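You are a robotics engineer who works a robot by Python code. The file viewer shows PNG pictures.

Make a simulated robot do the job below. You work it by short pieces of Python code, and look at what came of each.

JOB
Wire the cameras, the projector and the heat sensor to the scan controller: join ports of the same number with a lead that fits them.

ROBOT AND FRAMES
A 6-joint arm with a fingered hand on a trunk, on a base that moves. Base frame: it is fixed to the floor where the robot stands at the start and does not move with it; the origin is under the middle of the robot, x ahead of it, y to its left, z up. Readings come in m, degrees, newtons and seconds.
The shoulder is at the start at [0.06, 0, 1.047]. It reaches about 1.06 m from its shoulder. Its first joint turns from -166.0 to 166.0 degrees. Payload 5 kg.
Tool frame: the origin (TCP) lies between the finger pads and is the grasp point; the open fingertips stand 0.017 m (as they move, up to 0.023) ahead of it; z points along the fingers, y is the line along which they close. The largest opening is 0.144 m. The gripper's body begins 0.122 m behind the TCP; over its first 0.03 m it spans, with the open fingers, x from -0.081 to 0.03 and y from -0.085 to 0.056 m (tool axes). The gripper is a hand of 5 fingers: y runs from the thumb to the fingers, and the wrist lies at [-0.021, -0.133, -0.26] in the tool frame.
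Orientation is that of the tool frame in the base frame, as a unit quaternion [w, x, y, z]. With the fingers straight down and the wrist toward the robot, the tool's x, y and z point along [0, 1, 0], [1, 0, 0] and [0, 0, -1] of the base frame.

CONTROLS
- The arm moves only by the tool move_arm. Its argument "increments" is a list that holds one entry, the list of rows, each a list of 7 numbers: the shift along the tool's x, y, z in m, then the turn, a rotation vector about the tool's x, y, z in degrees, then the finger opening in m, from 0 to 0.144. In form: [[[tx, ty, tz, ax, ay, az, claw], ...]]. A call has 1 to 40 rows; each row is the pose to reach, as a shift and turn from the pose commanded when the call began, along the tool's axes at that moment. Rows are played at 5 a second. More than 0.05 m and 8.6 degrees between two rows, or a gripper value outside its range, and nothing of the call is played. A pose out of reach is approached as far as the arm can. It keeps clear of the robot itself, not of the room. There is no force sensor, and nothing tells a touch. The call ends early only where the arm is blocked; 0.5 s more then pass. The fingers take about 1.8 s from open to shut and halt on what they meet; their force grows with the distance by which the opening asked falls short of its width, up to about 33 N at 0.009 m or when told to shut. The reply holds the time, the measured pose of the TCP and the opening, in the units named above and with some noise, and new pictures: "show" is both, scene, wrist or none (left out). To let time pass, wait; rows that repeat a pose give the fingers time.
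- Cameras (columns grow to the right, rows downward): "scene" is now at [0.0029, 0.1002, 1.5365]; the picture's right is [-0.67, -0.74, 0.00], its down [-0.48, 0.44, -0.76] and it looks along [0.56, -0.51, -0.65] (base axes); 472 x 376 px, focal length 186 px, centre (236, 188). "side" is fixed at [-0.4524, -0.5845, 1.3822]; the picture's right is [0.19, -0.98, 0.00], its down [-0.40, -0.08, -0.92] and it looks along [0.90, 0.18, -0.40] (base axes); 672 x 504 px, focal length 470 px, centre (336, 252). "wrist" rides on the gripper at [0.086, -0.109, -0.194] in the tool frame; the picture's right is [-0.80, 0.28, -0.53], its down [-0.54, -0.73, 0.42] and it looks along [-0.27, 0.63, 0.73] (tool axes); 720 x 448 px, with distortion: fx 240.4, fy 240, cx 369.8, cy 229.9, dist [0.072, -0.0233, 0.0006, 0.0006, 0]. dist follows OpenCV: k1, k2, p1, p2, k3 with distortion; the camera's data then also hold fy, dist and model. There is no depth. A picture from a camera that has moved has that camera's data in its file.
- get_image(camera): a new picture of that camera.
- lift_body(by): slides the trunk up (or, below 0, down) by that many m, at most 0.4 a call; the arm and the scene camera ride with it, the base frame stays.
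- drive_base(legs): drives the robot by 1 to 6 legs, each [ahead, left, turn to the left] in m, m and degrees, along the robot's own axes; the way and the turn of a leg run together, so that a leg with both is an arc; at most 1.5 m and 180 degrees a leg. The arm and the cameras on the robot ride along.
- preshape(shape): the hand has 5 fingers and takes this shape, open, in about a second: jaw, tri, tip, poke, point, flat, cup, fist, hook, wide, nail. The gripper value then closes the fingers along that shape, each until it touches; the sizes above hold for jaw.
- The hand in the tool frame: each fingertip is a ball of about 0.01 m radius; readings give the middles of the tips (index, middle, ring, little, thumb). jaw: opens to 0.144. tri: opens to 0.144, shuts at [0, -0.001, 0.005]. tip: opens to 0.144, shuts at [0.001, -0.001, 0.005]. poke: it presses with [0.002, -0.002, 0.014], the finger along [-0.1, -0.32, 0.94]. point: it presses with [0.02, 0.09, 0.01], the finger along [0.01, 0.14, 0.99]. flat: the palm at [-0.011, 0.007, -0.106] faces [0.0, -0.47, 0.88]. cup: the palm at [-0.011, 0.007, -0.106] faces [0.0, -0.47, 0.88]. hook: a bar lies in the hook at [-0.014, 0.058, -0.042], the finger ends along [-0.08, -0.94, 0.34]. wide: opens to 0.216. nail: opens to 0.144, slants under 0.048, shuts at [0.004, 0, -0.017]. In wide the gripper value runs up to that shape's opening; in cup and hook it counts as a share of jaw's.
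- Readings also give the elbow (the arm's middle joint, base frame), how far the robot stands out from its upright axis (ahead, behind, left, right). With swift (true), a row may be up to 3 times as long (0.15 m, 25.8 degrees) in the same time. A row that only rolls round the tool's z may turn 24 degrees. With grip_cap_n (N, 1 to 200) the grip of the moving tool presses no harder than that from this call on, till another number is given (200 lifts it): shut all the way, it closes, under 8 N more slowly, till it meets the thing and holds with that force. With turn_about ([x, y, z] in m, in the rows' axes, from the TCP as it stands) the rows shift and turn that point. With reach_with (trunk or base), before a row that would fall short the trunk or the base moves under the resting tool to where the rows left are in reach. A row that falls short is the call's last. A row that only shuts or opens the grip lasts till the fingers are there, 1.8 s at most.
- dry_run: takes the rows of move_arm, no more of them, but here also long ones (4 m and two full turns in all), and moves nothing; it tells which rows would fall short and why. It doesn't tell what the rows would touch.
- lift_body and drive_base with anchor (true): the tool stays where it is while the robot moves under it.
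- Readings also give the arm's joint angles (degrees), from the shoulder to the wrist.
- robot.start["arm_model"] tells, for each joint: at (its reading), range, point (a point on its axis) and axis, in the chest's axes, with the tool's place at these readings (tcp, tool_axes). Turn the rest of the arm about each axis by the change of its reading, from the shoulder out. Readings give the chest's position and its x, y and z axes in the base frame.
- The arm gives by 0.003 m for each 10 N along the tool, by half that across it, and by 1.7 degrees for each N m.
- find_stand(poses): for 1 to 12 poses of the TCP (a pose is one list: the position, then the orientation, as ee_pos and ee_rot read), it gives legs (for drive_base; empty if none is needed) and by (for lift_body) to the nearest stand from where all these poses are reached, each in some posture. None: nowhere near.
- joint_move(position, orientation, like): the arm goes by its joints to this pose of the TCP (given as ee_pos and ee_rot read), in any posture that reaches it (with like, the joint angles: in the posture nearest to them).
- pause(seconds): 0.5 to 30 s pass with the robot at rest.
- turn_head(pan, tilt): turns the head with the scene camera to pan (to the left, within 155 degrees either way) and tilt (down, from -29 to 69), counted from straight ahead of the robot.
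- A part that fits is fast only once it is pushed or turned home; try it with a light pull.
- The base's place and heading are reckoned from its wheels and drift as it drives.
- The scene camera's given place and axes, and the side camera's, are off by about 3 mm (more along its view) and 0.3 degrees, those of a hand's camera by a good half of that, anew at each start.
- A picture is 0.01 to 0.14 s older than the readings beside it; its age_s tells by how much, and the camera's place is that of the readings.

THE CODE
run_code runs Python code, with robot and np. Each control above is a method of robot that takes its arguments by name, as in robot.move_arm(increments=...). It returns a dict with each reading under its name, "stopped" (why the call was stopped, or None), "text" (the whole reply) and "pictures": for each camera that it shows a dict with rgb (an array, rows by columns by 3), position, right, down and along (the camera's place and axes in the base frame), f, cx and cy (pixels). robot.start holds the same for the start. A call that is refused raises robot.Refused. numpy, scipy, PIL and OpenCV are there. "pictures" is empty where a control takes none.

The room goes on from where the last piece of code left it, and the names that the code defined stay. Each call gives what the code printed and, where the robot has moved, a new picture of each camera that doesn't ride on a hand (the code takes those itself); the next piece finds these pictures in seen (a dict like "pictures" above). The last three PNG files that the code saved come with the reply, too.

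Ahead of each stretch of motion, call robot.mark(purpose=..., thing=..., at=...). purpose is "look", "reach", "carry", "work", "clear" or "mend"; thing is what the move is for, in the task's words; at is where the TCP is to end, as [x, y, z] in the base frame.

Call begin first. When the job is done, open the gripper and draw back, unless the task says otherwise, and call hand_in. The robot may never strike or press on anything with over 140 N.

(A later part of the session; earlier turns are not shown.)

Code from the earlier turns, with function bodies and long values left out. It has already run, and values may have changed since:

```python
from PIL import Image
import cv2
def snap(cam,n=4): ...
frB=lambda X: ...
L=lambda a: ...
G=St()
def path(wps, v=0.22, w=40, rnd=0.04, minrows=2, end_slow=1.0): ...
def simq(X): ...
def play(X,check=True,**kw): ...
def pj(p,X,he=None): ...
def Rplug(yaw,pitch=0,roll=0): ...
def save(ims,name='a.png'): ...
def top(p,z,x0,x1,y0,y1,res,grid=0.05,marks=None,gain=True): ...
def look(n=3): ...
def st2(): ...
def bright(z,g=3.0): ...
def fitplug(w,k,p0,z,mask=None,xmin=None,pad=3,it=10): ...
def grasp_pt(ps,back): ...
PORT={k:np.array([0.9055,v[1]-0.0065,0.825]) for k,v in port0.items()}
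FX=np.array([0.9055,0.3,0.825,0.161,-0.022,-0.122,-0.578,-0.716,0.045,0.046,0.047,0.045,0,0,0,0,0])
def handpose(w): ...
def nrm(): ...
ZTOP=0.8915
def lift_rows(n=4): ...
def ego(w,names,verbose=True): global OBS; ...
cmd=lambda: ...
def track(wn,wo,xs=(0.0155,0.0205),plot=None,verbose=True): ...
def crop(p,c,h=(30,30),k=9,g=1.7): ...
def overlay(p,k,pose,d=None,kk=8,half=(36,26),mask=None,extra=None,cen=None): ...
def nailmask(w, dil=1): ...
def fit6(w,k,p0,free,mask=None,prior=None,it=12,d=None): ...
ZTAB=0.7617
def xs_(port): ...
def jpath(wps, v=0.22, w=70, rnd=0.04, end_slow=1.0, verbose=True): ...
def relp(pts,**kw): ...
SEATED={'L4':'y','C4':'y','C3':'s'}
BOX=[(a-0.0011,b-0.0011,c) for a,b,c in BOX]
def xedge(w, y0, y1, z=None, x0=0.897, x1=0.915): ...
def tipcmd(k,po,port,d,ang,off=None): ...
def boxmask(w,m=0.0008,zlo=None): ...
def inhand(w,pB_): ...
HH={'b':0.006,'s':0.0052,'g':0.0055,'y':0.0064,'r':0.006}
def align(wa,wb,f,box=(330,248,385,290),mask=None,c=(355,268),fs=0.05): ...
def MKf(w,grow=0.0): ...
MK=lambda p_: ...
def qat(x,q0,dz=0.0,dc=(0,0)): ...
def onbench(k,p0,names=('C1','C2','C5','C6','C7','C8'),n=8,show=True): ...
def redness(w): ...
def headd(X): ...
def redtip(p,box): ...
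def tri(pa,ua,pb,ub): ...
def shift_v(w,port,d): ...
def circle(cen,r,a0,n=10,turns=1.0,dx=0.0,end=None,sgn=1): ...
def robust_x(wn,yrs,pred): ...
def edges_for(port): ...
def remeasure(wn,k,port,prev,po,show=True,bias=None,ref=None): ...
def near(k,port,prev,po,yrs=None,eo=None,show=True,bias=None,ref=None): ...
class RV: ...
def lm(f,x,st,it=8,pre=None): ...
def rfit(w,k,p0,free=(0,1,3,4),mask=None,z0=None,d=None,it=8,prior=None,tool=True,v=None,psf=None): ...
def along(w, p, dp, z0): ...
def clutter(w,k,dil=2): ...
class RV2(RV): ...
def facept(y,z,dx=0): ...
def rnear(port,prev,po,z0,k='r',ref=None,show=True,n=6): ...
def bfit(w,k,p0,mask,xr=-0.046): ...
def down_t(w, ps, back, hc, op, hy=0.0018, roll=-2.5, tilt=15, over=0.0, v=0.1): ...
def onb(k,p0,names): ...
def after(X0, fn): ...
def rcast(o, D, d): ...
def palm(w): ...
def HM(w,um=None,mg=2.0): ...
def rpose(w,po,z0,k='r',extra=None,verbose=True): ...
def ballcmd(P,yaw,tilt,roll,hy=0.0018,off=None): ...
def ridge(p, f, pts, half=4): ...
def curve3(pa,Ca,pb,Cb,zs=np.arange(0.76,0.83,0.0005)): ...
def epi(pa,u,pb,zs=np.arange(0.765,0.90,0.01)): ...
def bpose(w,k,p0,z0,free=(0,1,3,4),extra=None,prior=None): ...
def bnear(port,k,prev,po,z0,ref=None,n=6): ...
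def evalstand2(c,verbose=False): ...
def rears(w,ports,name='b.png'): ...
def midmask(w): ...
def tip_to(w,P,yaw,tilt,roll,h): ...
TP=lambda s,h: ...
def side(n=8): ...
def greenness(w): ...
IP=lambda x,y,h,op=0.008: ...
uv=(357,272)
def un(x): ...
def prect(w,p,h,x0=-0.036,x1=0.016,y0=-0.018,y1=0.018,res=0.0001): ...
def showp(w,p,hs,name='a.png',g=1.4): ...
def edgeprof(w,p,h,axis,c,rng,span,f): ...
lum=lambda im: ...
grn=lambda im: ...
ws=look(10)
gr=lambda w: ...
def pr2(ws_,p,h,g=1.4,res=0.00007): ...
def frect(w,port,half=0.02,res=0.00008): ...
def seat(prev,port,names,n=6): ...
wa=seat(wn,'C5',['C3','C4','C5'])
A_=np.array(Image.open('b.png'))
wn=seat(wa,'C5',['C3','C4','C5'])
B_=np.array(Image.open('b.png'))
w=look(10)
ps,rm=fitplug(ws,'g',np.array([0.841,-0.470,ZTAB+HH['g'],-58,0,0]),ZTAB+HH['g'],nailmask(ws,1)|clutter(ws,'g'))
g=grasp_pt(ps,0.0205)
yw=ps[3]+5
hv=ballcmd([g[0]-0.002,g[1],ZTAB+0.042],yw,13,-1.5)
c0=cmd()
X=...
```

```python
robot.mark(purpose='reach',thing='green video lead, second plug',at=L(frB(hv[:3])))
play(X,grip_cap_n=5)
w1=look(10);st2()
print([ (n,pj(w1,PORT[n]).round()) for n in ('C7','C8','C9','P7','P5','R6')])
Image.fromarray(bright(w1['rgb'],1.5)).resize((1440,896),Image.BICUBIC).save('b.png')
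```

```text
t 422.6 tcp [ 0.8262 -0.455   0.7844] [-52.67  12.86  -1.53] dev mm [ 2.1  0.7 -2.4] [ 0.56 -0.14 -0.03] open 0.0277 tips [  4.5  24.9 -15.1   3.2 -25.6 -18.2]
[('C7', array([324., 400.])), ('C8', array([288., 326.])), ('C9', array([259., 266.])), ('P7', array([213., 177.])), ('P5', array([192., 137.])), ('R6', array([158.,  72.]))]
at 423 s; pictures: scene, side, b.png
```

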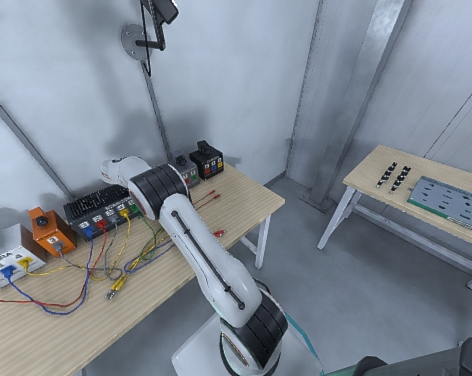

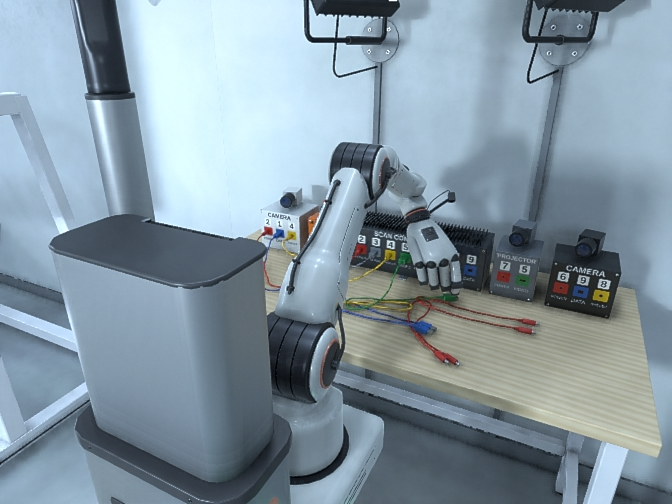

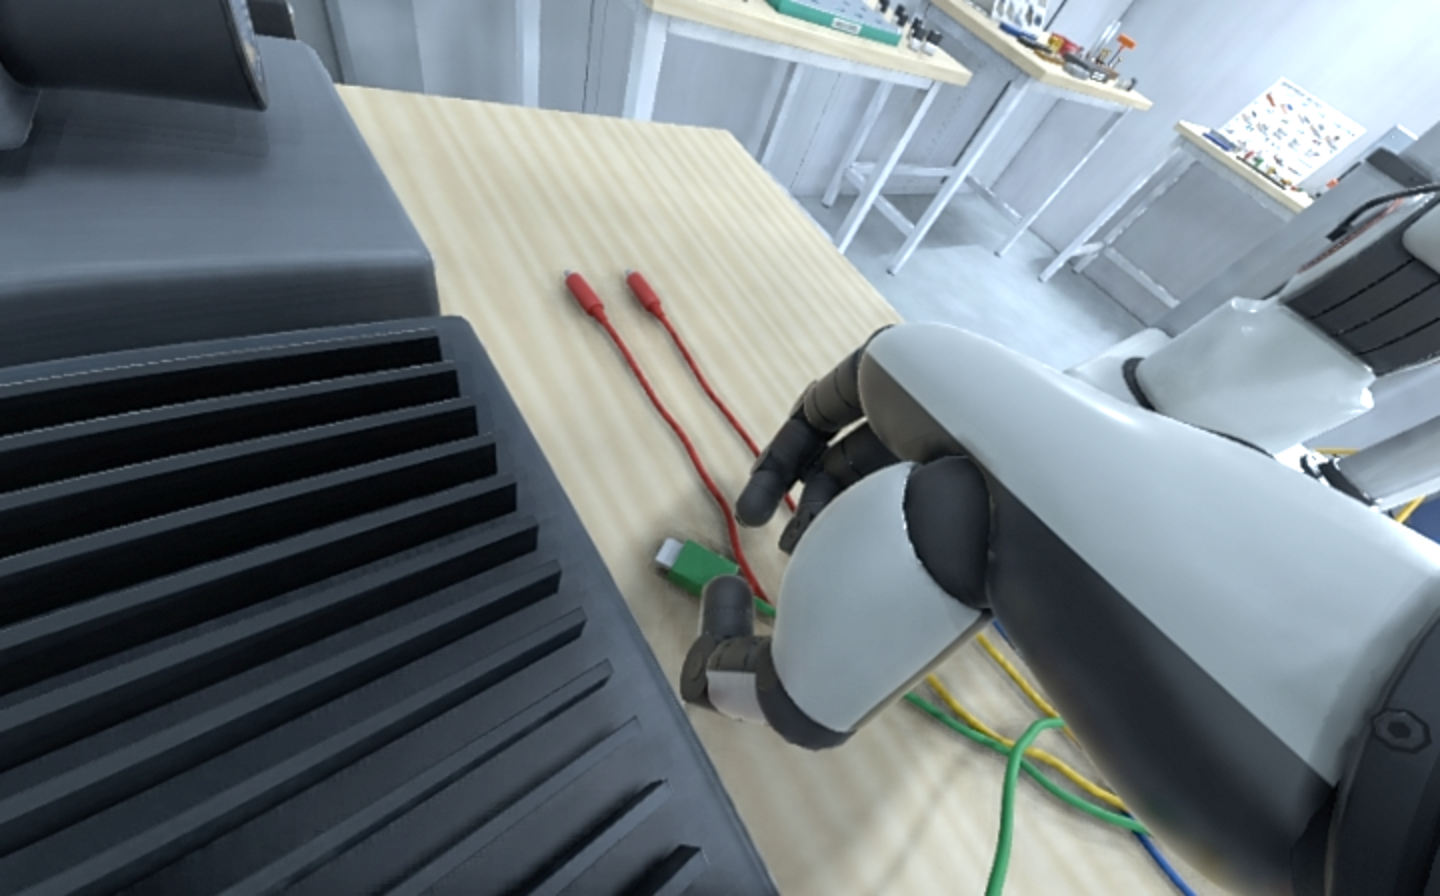

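```python
ps0=ps.copy()
ps,rm=fitplug(w1,'g',ps0,ZTAB+HH['g'],nailmask(w1,1)|clutter(w1,'g'));print(ps,rm,ps0)
p5,sg,rm=fit6(w1,'g',ps,[0,1,3,4],nailmask(w1,1)|clutter(w1,'g'));print(p5,sg,rm)
save([overlay(w1,'g',ps,kk=10,half=(36,30)),crop(w1,tuple(pj(w1,ps[:3]-0.004*Rplug(ps[3])[:,0]).astype(int)),(36,30),10,1.5)],'a.png')
xs,ys,im=prect(w1,ps,-0.0035,x0=-0.07,x1=0.02,y0=-0.05,y1=0.03,res=0.0001);im=np.ascontiguousarray(np.clip(im*1.3,0,255).astype(np.uint8))
for x in np.arange(-0.06,0.02,0.01):
    for y in np.arange(-0.04,0.03,0.01): cv2.drawMarker(im,(int((x-xs[0])/0.0001),int((ys[0]-y)/0.0001)),(255,0,255) if abs(x*y)>1e-9 else (255,255,0),cv2.MARKER_CROSS,7,1)
save([im],'b.png')
print(xedge(w1,-0.50,-0.48),xedge(w1,-0.46,-0.44),FX[0])
```

```text
[  0.8409  -0.4735   0.7672 -58.0689   0.       0.    ] (2.53, 5.78) [  0.8408  -0.4734   0.7672 -58.2281   0.       0.    ]
[  0.8409  -0.4735   0.7672 -57.8999   0.1557   0.    ] [0.0001 0.     0.3249 0.6391] (2.54, 5.78)
(np.float64(0.908092211913219), np.float64(1.0), np.float32(11.807082)) (np.float64(0.9080789083011221), np.float64(0.6097560975609756), np.float32(10.866914)) 0.9068591256471233
at 423 s; pictures: a.png, b.png
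```

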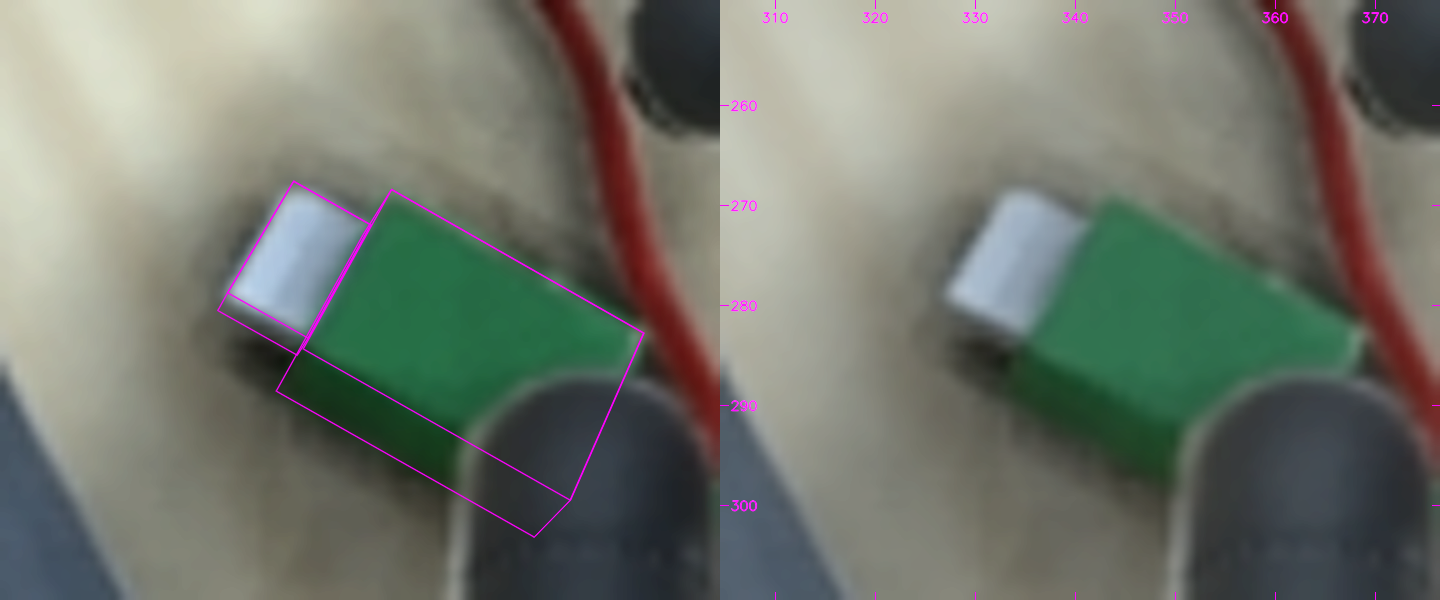

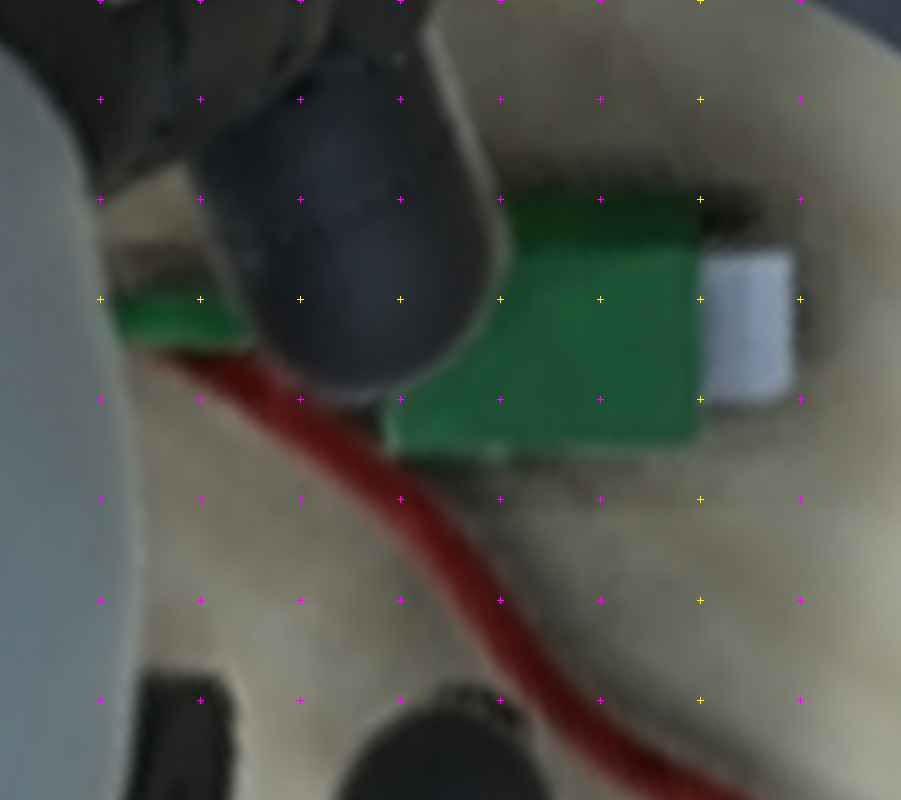

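```python
pz=ps.copy();g=grasp_pt(ps,0.0185);pz[3]=ps[3]+3.5;pz[:3]=g+0.0185*Rplug(pz[3])[:,0]
X=down_t(w1,pz,back=0.0185,hc=0.0122,op=0.0275,roll=-1.5,tilt=13,v=0.06,hy=0.001)
print(X[-1],len(X),simq(X))
robot.mark(purpose='reach',thing='green video lead, second plug',at=L(frB(X[-1][:3])))
play(X,grip_cap_n=5)
w2=look(8);st2()
p2,rm=fitplug(w2,'g',ps,ZTAB+HH['g'],HM(w2)|clutter(w2,'g'));print(p2,rm);ph2=inhand(w2,p2);print(ph2)
save([overlay(w2,'g',p2,kk=10,half=(36,30),cen=uv),crop(w2,uv,(36,30),10,1.6)],'a.png')
```

```text
[  0.828   -0.458    0.7591 -55.1377  13.0791  -1.4387   0.0275] 6 {'err': np.float64(0.0001), 'smin': np.float64(0.073), 'dq': array([0., 1., 0., 1., 1., 1., 1.]), 'q': array([ -4.,  49.,   0.,  68., -66., 114., 122.]), 'lo': array([ -5.,  46.,   0.,  67., -67., 114., 119.]), 'hi': array([ -4.,  49.,   0.,  69., -66., 116., 122.])}
t 424.2 tcp [ 0.83   -0.4584  0.7581] [-54.72  12.84  -1.65] dev mm [ 1.9 -0.4 -1. ] [ 0.42 -0.24 -0.21] open 0.0278 tips [  4.5  24.9 -15.1   3.  -24.9 -19.5]
[  0.8407  -0.4741   0.7672 -57.1327   0.       0.    ] (6.15, 8.29)
[  0.02     0.0003   0.0053  -2.4935 -12.9642   1.1273]
at 424 s; pictures: scene, side, a.png
```

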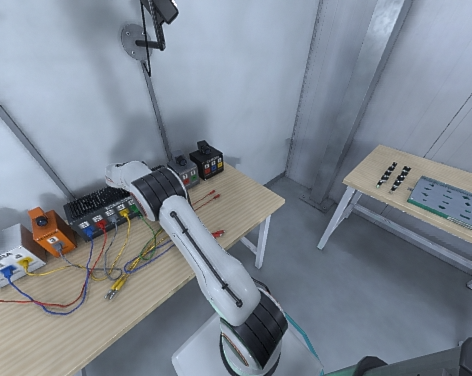

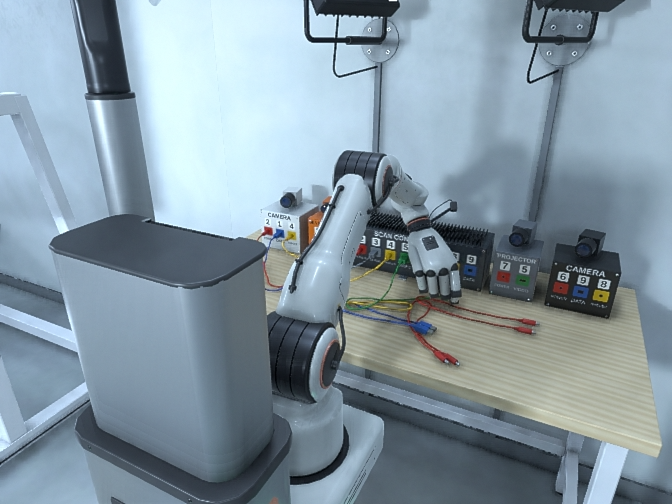

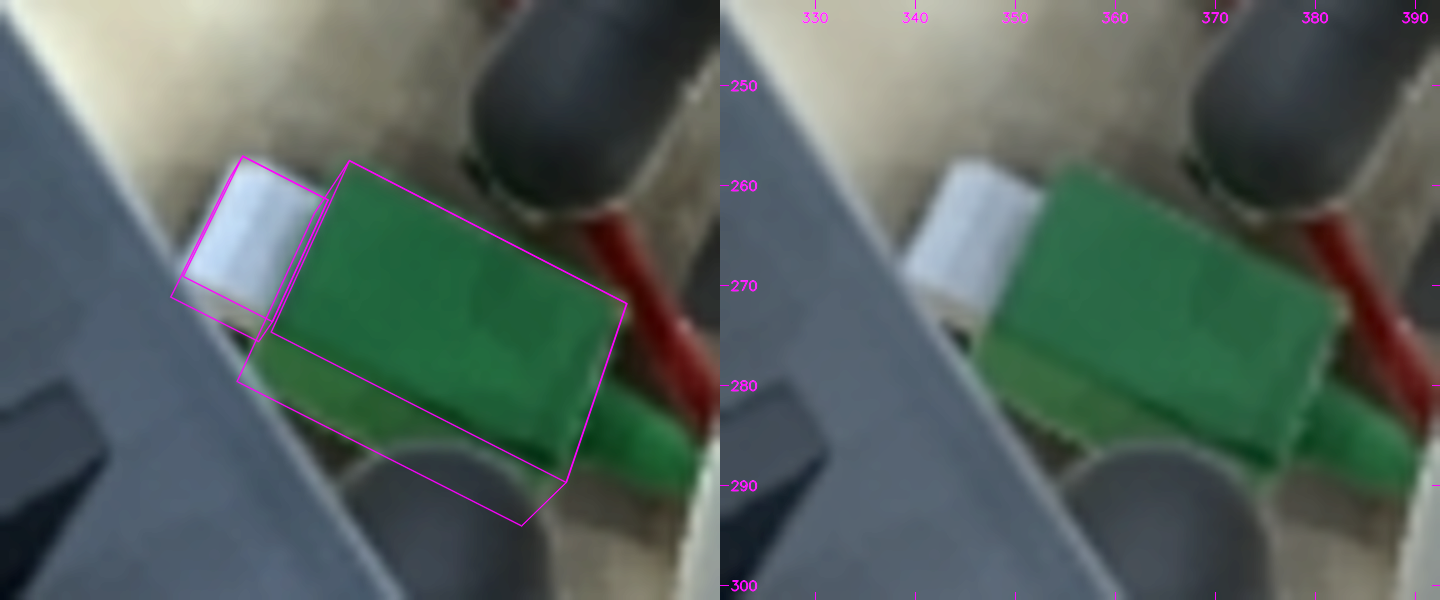

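```python
play([[*cmd(),0.0]],grip_cap_n=5)
play([[*cmd(),0.0]],grip_cap_n=16)
w3=look(12);st2();bm=boxmask(w3,0.001,zlo=0.85)
p3,rm=fitplug(w3,'g',p2,ZTAB+HH['g'],HM(w3)|bm|clutter(w3,'g'));print(p3,rm);ph=inhand(w3,p3);print((ph[:3]*1000).round(2),ph[3:].round(1))
R_=Rplug(*ph[3:]);Z0=ph[2]-(ph[0]-0.004)*R_[2,0]/R_[0,0];print(Z0)
for fr in ((0,1,3),(0,1,3,4),(0,1,3,4,5)): bpose(w3,'g',ph,Z0,fr,extra=bm)
save([overlay(w3,'g',p3,kk=10,half=(36,30),cen=uv),crop(w3,uv,(36,30),10,1.6)],'a.png')
save(pr2([w2,w3],ph,0.0055),'b.png')
```

```text
t 426.2 tcp [ 0.8301 -0.4583  0.7584] [-54.69  12.84  -1.63] dev mm [ 2.1 -0.3 -0.7] [ 0.44 -0.24 -0.19] open 0.0128 tips [  3.8  15.8 -16.1   3.  -20.6 -18.4]
[  0.843   -0.4726   0.7672 -54.8019   0.       0.    ] (2.11, 6.49)
[20.14  2.92  4.96] [ -0.1 -12.9   1.6]
0.008653952098353363
[20.16  2.91  4.95] [ -0.1 -12.9   1.6] tip [28.99  2.89  2.93] sg [0.3] (2.26, 6.62)
[20.23  2.99  5.1 ] [  0.1 -12.4   1.6] tip [29.08  3.    3.15] sg [0.3 0.6] (2.26, 6.61)
[20.19  2.81  5.01] [ -0.2 -12.7   5.6] tip [29.03  2.77  3.02] sg [0.3 0.5 1. ] (2.28, 6.62)
at 426 s; pictures: scene, side, a.png, b.png
```

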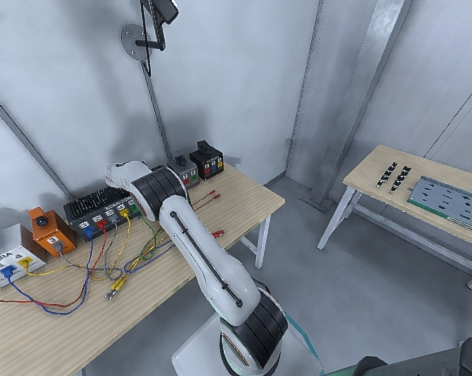

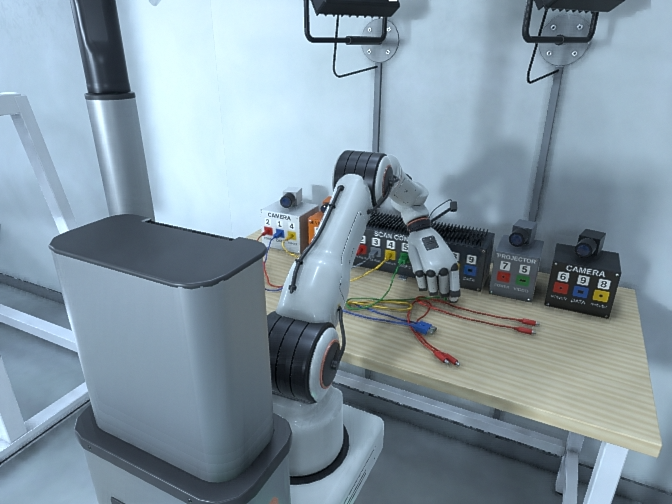

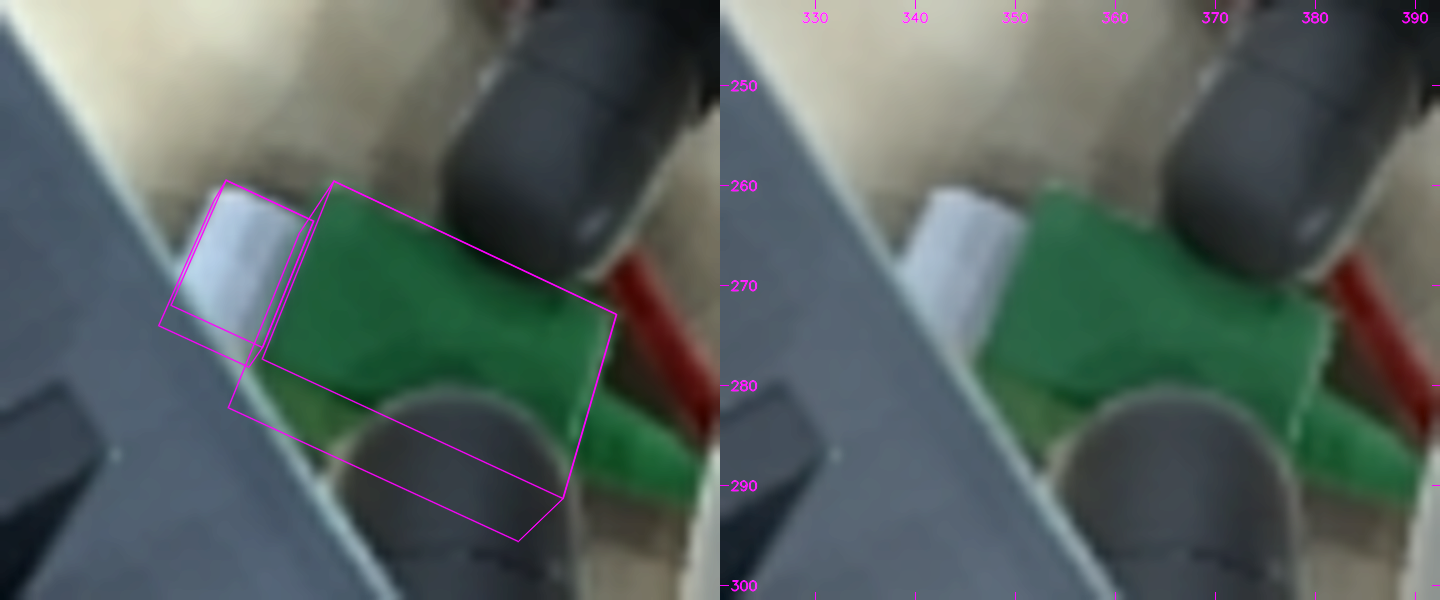

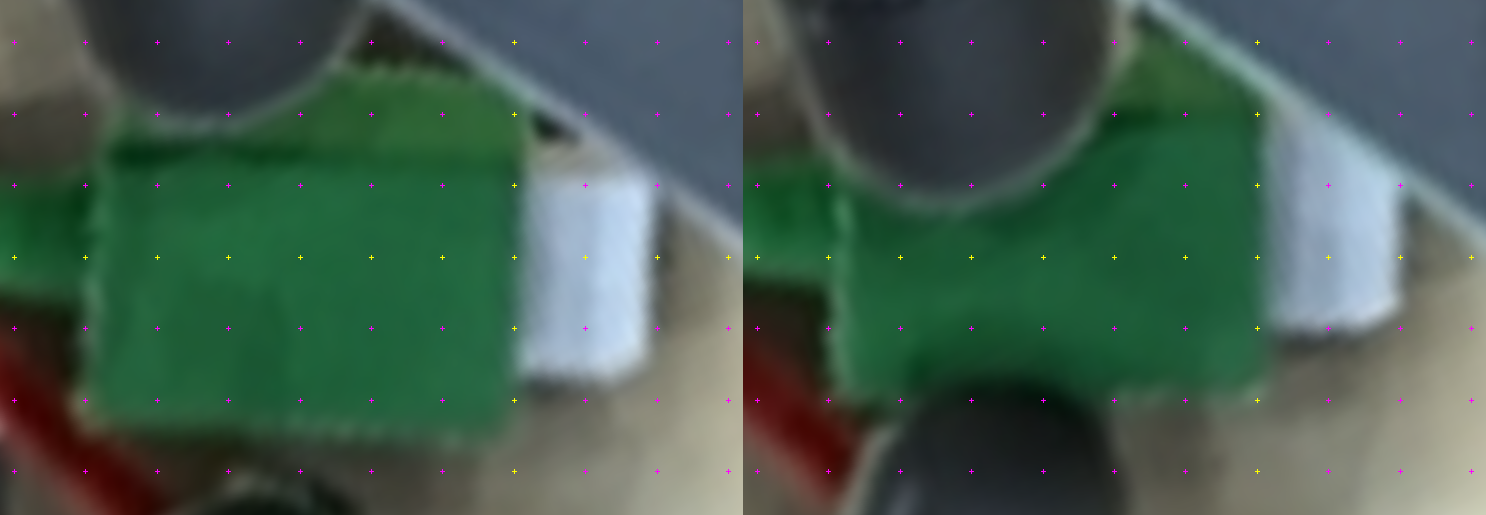

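```python
po=bpose(w3,'g',ph,Z0,(0,1,3),extra=bm);wb=w3;po_b=po.copy()
s_=side();save([crop(s_,(385,295),(60,40),11,1.2)],'a.png')
sc=snap('scene',8);Image.fromarray(top(sc,ZTAB+0.003,0.56,0.92,-0.55,-0.08,0.0004)).save('b.png')
Image.fromarray(top(ws,ZTAB+0.003,0.56,0.92,-0.55,-0.08,0.0004)).save('c.png')
```

```text
[20.16  2.91  4.95] [ -0.1 -12.9   1.6] tip [28.99  2.89  2.93] sg [0.3] (2.26, 6.62)
at 426 s; pictures: a.png, b.png, c.png
```

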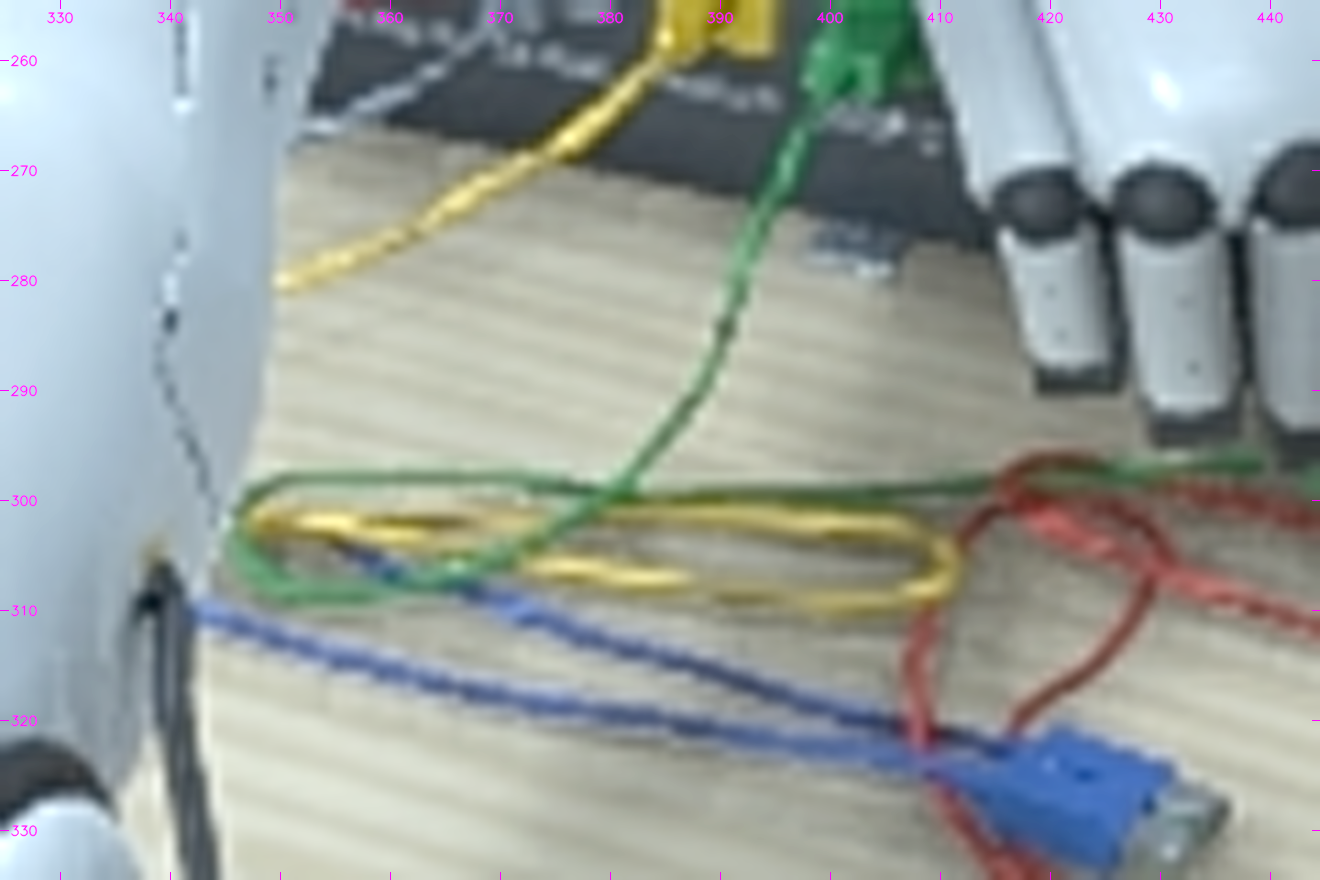

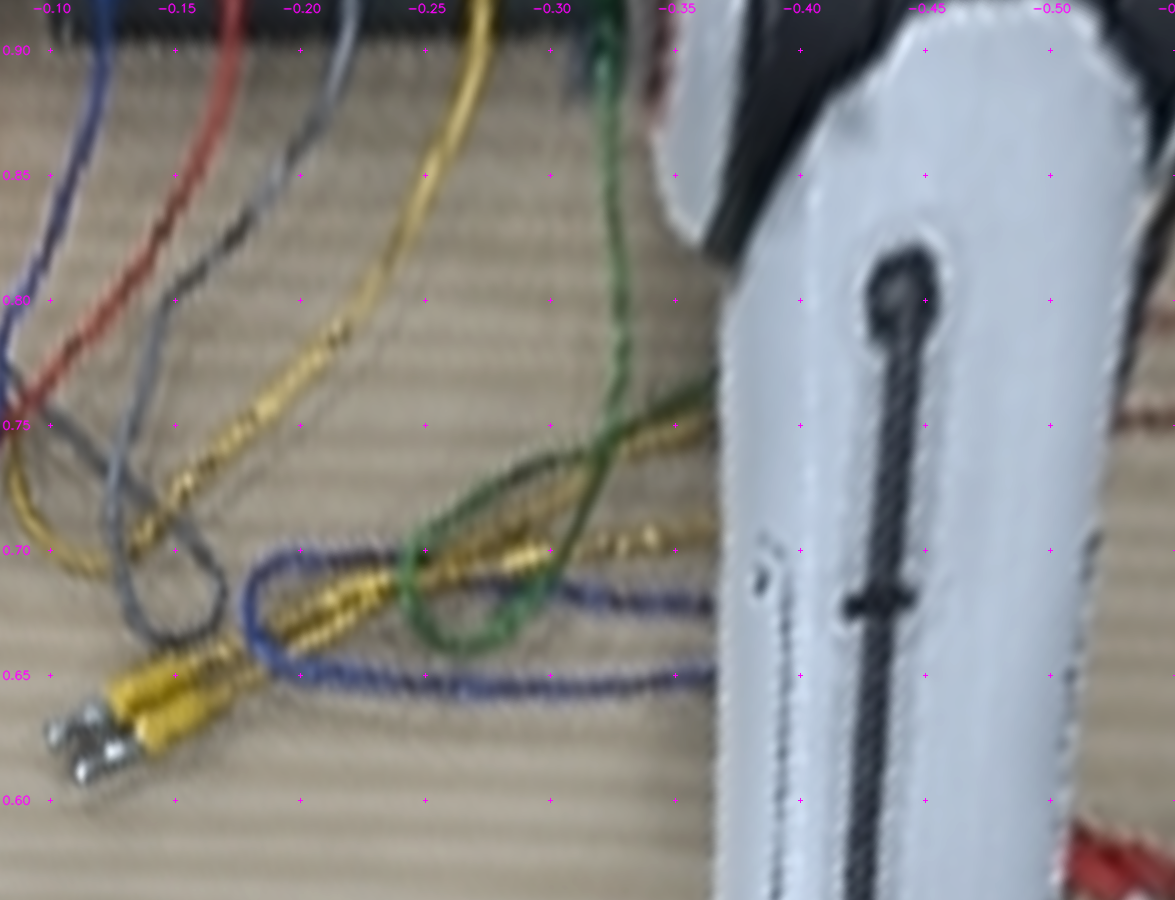

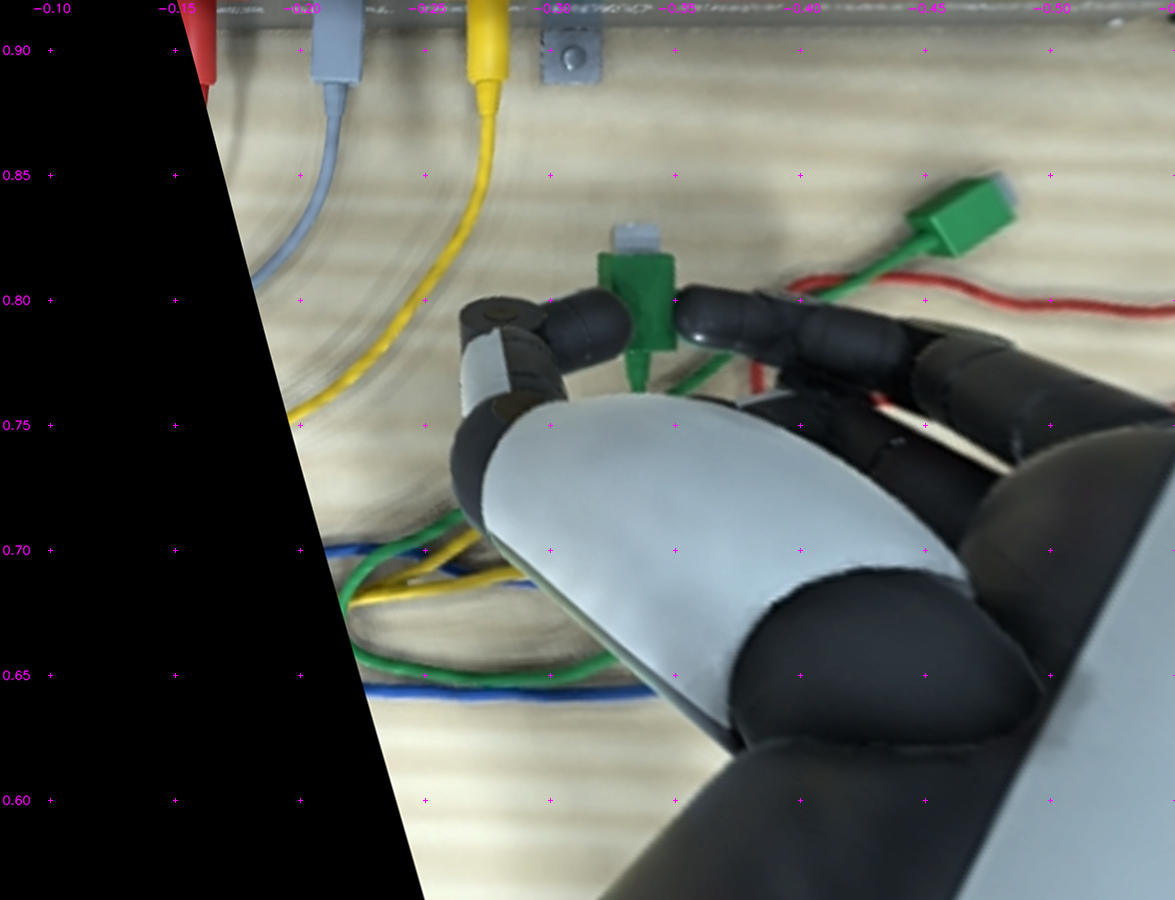

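```python
OFF=np.array([0.0019,-0.0012,-0.0008])
t=tipcmd('g',po,'P5',(-70,0,0),(0,0,0));print(t)
c0=cmd()
X=after(np.array(lift_rows(2)),lambda:jpath([[c0[0]-0.008,c0[1]-0.02,c0[2]+0.045,c0[3]+6,c0[4],c0[5],0],[t[0]-0.004,t[1]+0.04,t[2]+0.004,-12,t[4],t[5],0],[*t,0]],v=0.12,w=40,rnd=0.04))
print(len(X),headd(X) if 0 else '')
robot.mark(purpose='carry',thing='green video lead to projector port 5',at=L(frB(t[:3])))
play(X)
ws=look(10);st2();ego(ws,['P7','P5','C9'])
pn=bpose(ws,'g',po,Z0,(0,1,3));pn4=bpose(ws,'g',po,Z0,(0,1,3,4));pn5=bpose(ws,'g',po,Z0,(0,1,3,4,5))
save(pr2([wb,ws],po,0.0055),'a.png')
Image.fromarray(bright(ws['rgb'],1.5)).resize((1440,896),Image.BICUBIC).save('b.png')
```

```text
[ 0.8115 -0.6308  0.8121  0.3659 12.799  -1.7537]
rows 12 max turn 7.2 tilt 12.0 13.0 roll -2.0 -1.0 {'err': np.float64(0.0), 'smin': np.float64(0.073), 'dq': array([3., 4., 0., 6., 0., 8., 2.]), 'q': array([ 14.,  22.,   0., 103., -66.,  52., 101.]), 'lo': array([ -4.,  22.,   0.,  67., -68.,  52., 101.]), 'hi': array([ 14.,  48.,   0., 103., -66., 116., 120.])}
14 
t 429.5 tcp [ 0.8151 -0.632   0.8132] [ 0.38 12.64 -1.73] dev mm [ 3.6 -1.2  1.1] [ 0.01 -0.16  0.02] open 0.0123 tips [  3.8  15.8 -16.1   3.  -20.6 -18.4]
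resid [('P7', [0.01, -0.02], 0.1), ('P5', [-0.02, 0.04], 0.13)]
corr mm [ 0.53 -0.07 -0.71] [ 0.009 -0.005  0.006] face [0.9068 0.3445 0.8205] [45.1  46.   48.14 44.98]
[20.74  2.59  4.82] [ -1.  -12.9   1.6] tip [29.57  2.44  2.8 ] sg [0.1] (2.91, 4.21)
[20.73  2.59  4.81] [ -1.  -13.    1.6] tip [29.56  2.43  2.78] sg [0.2 0.3] (2.9, 4.18)
[20.69  2.5   4.64] [ -1.4 -13.5  -1.1] tip [29.5   2.28  2.53] sg [0.2 0.3 0.6] (2.91, 3.92)
at 430 s; pictures: scene, side, a.png, b.png
```

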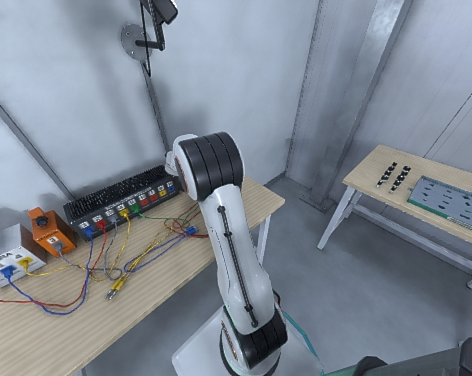

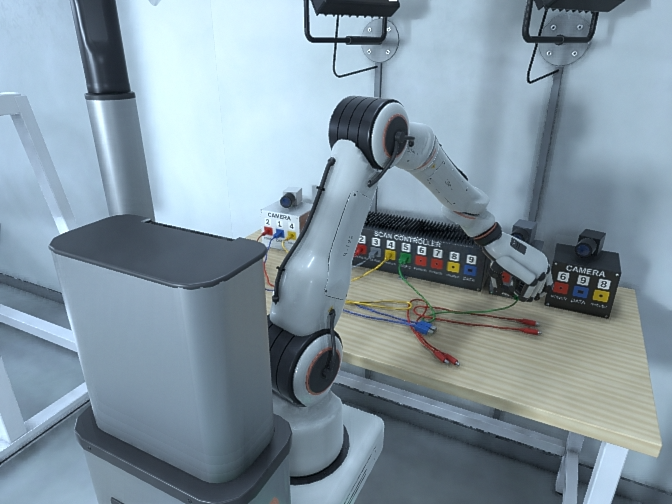

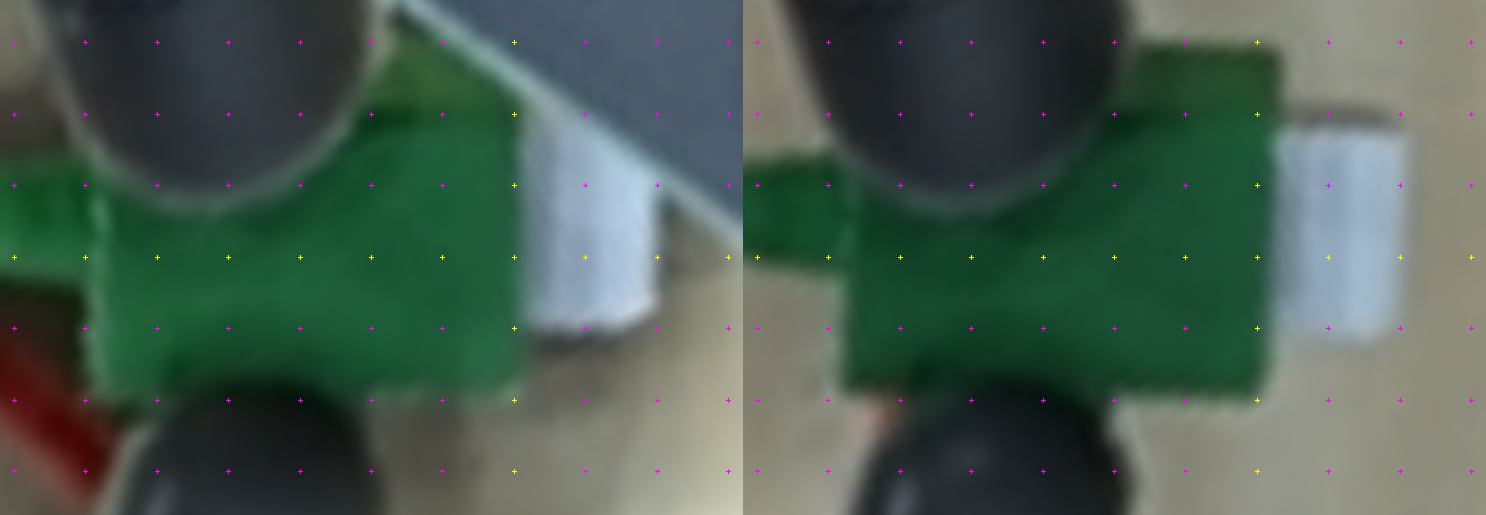

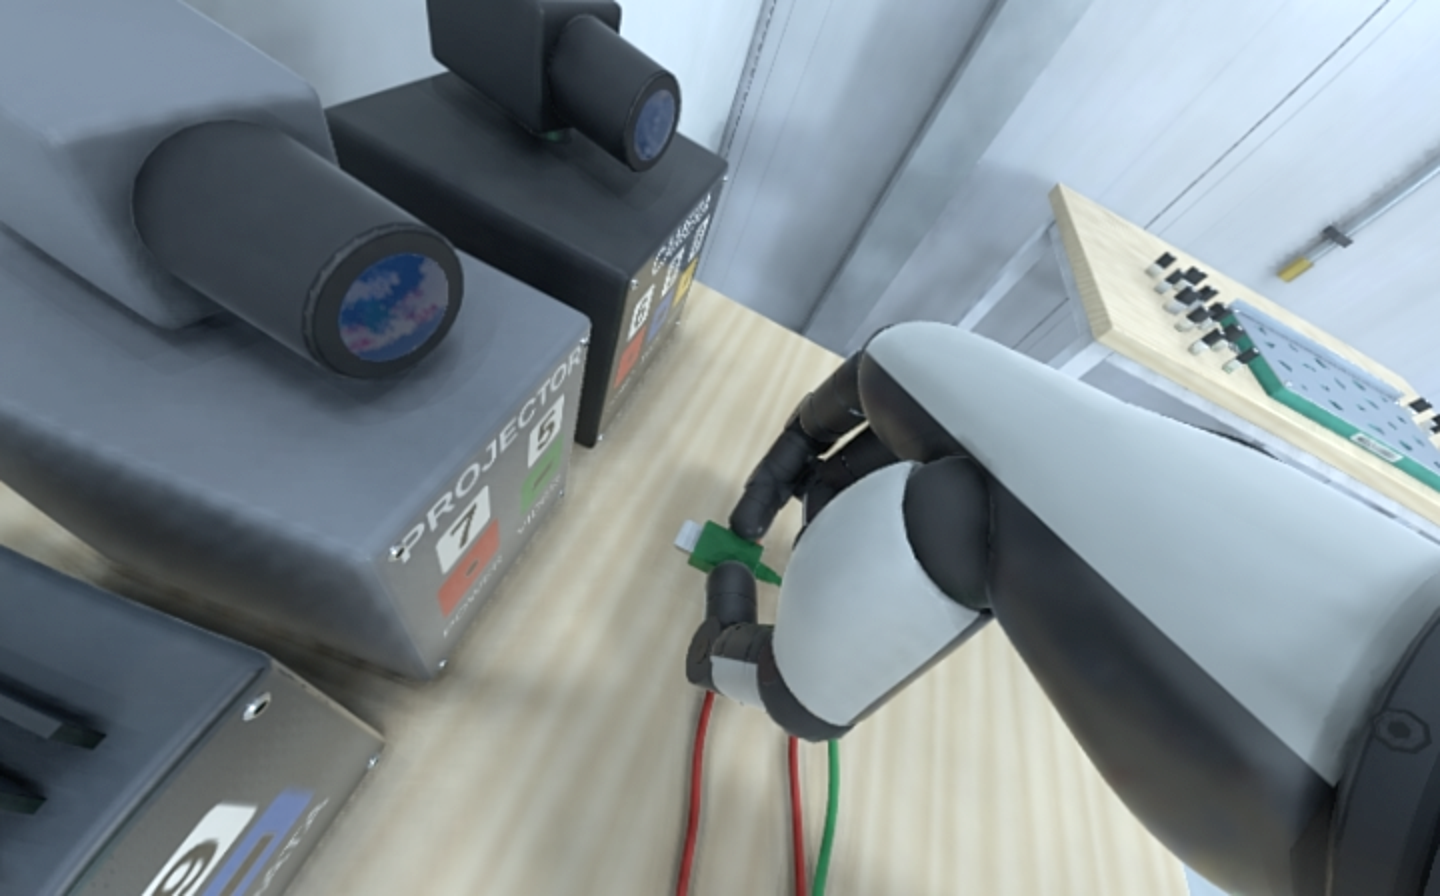

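```python
print(BOX); print(PORT['P5'],PORT['P7'])
save([frect(ws,'P7'),frect(ws,'P5'),frect(side(),'P5')],'a.png')
save([top(ws,ZTOP,0.89,0.97,-0.70,-0.48,0.00017,grid=0.01)],'b.png')
```

```text
[(0.1879, 0.0419, 0.8915), (0.009899999999999999, -0.0571, 0.8915), (-0.0881, -0.5271, 0.8915), (-0.1061, -0.5091, 0.9065), (-0.5521, -0.6571, 0.8915), (-0.6890999999999999, -0.8371, 0.8915), (0.27690000000000003, -0.9061, 0.7633)]
[ 0.9106 -0.6284  0.8205] [ 0.9103 -0.5803  0.8205]
at 430 s; pictures: a.png, b.png
```

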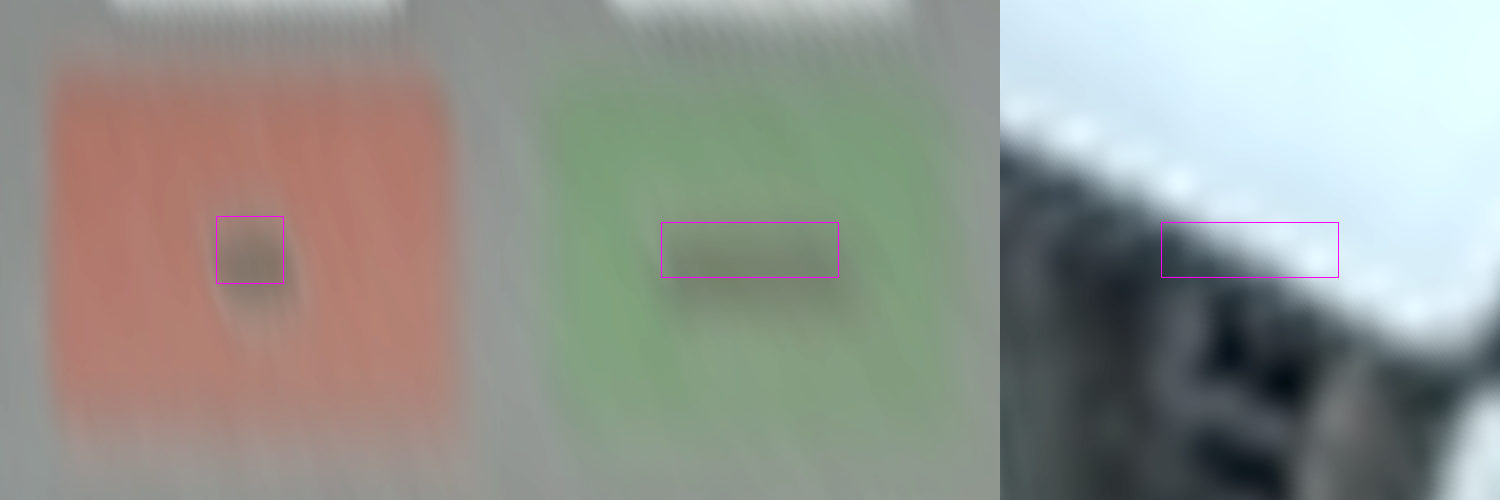

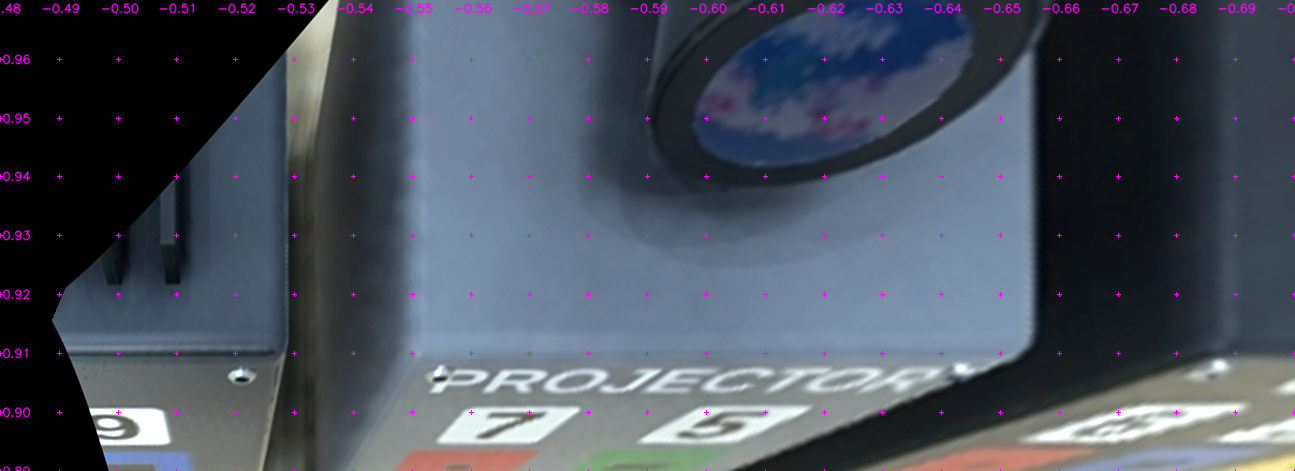

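```python
po=pn.copy();po[4]=-13.1;po[5]=1.0;po=bpose(ws,'g',po,Z0,(0,1,3))
OFF=handpose(ws)[0]-G.cp;print(OFF)
t=tipcmd('g',po,'P5',(-4.5,0.2,0.4),(0,0.5,0),off=OFF*[0.8,1,0.3]+[0,0,-0.0002]);print(t)
X=path([[*t,0]],v=0.07,end_slow=1.6)
robot.mark(purpose='carry',thing='green video lead to projector port 5',at=L(frB(t[:3])))
play(X)
wn,pf=bnear('P5','g',ws,po,Z0)
for fr in ((0,1,3,4),(0,1,3,4,5)): bpose(wn,'g',pf,Z0,fr,extra=boxmask(wn,0.001))
w_=dict(wn,corr=ws['corr'].copy());track(w_,ws,xs=xs_('P5'),plot='c.png')
Image.fromarray(bright(wn['rgb'],1.5)).resize((1440,896),Image.BICUBIC).save('b.png')
```

```text
[20.72  2.53  4.76] [ -1.2 -13.1   1. ] tip [29.54  2.34  2.71] sg [0.1] (2.59, 4.03)
[ 0.0048 -0.0022 -0.0003]
[ 0.8743 -0.6293  0.8117  1.4426 13.4759 -1.3916]
[20.75  2.32  4.75] [ -2.3 -13.1   1. ] tip [29.56  1.97  2.7 ] sg [0.1] (3.72, 5.27)
dev [ 3.3 -0.3 -0.7] tips [  3.8  15.8 -16.1   3.  -20.6 -18.4] hand-cmd [ 4.51 -1.64 -0.82] edge [-0.13  0.22  0.47] cam x 2.8 track [ 0.  -0.7  1.4]
plug change [ 0.03 -0.21 -1.01] >> tip [-3.75  0.49 -0.2 ] [-0.4  0.4  0.4] if unmoved [-3.79  0.86 -0.2 ]
[20.64  2.08  4.3 ] [ -3.1 -14.6   1. ] tip [29.39  1.61  2.01] sg [0.2 0.4] (3.96, 5.52)
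[20.55  2.01  4.44] [ -3.1 -14.3  16.5] tip [29.32  1.53  2.21] sg [0.2 0.3 0.4] (3.15, 4.91)
track n 19 dy,dz mm [-0.7   1.28] roll 0.074 last [ 0.01 -0.02  0.06] tip sig mm [0.13 0.18] rms deg 0.107 angles [-3. 74.]
at 432 s; pictures: scene, side, a.png, c.png, b.png
```

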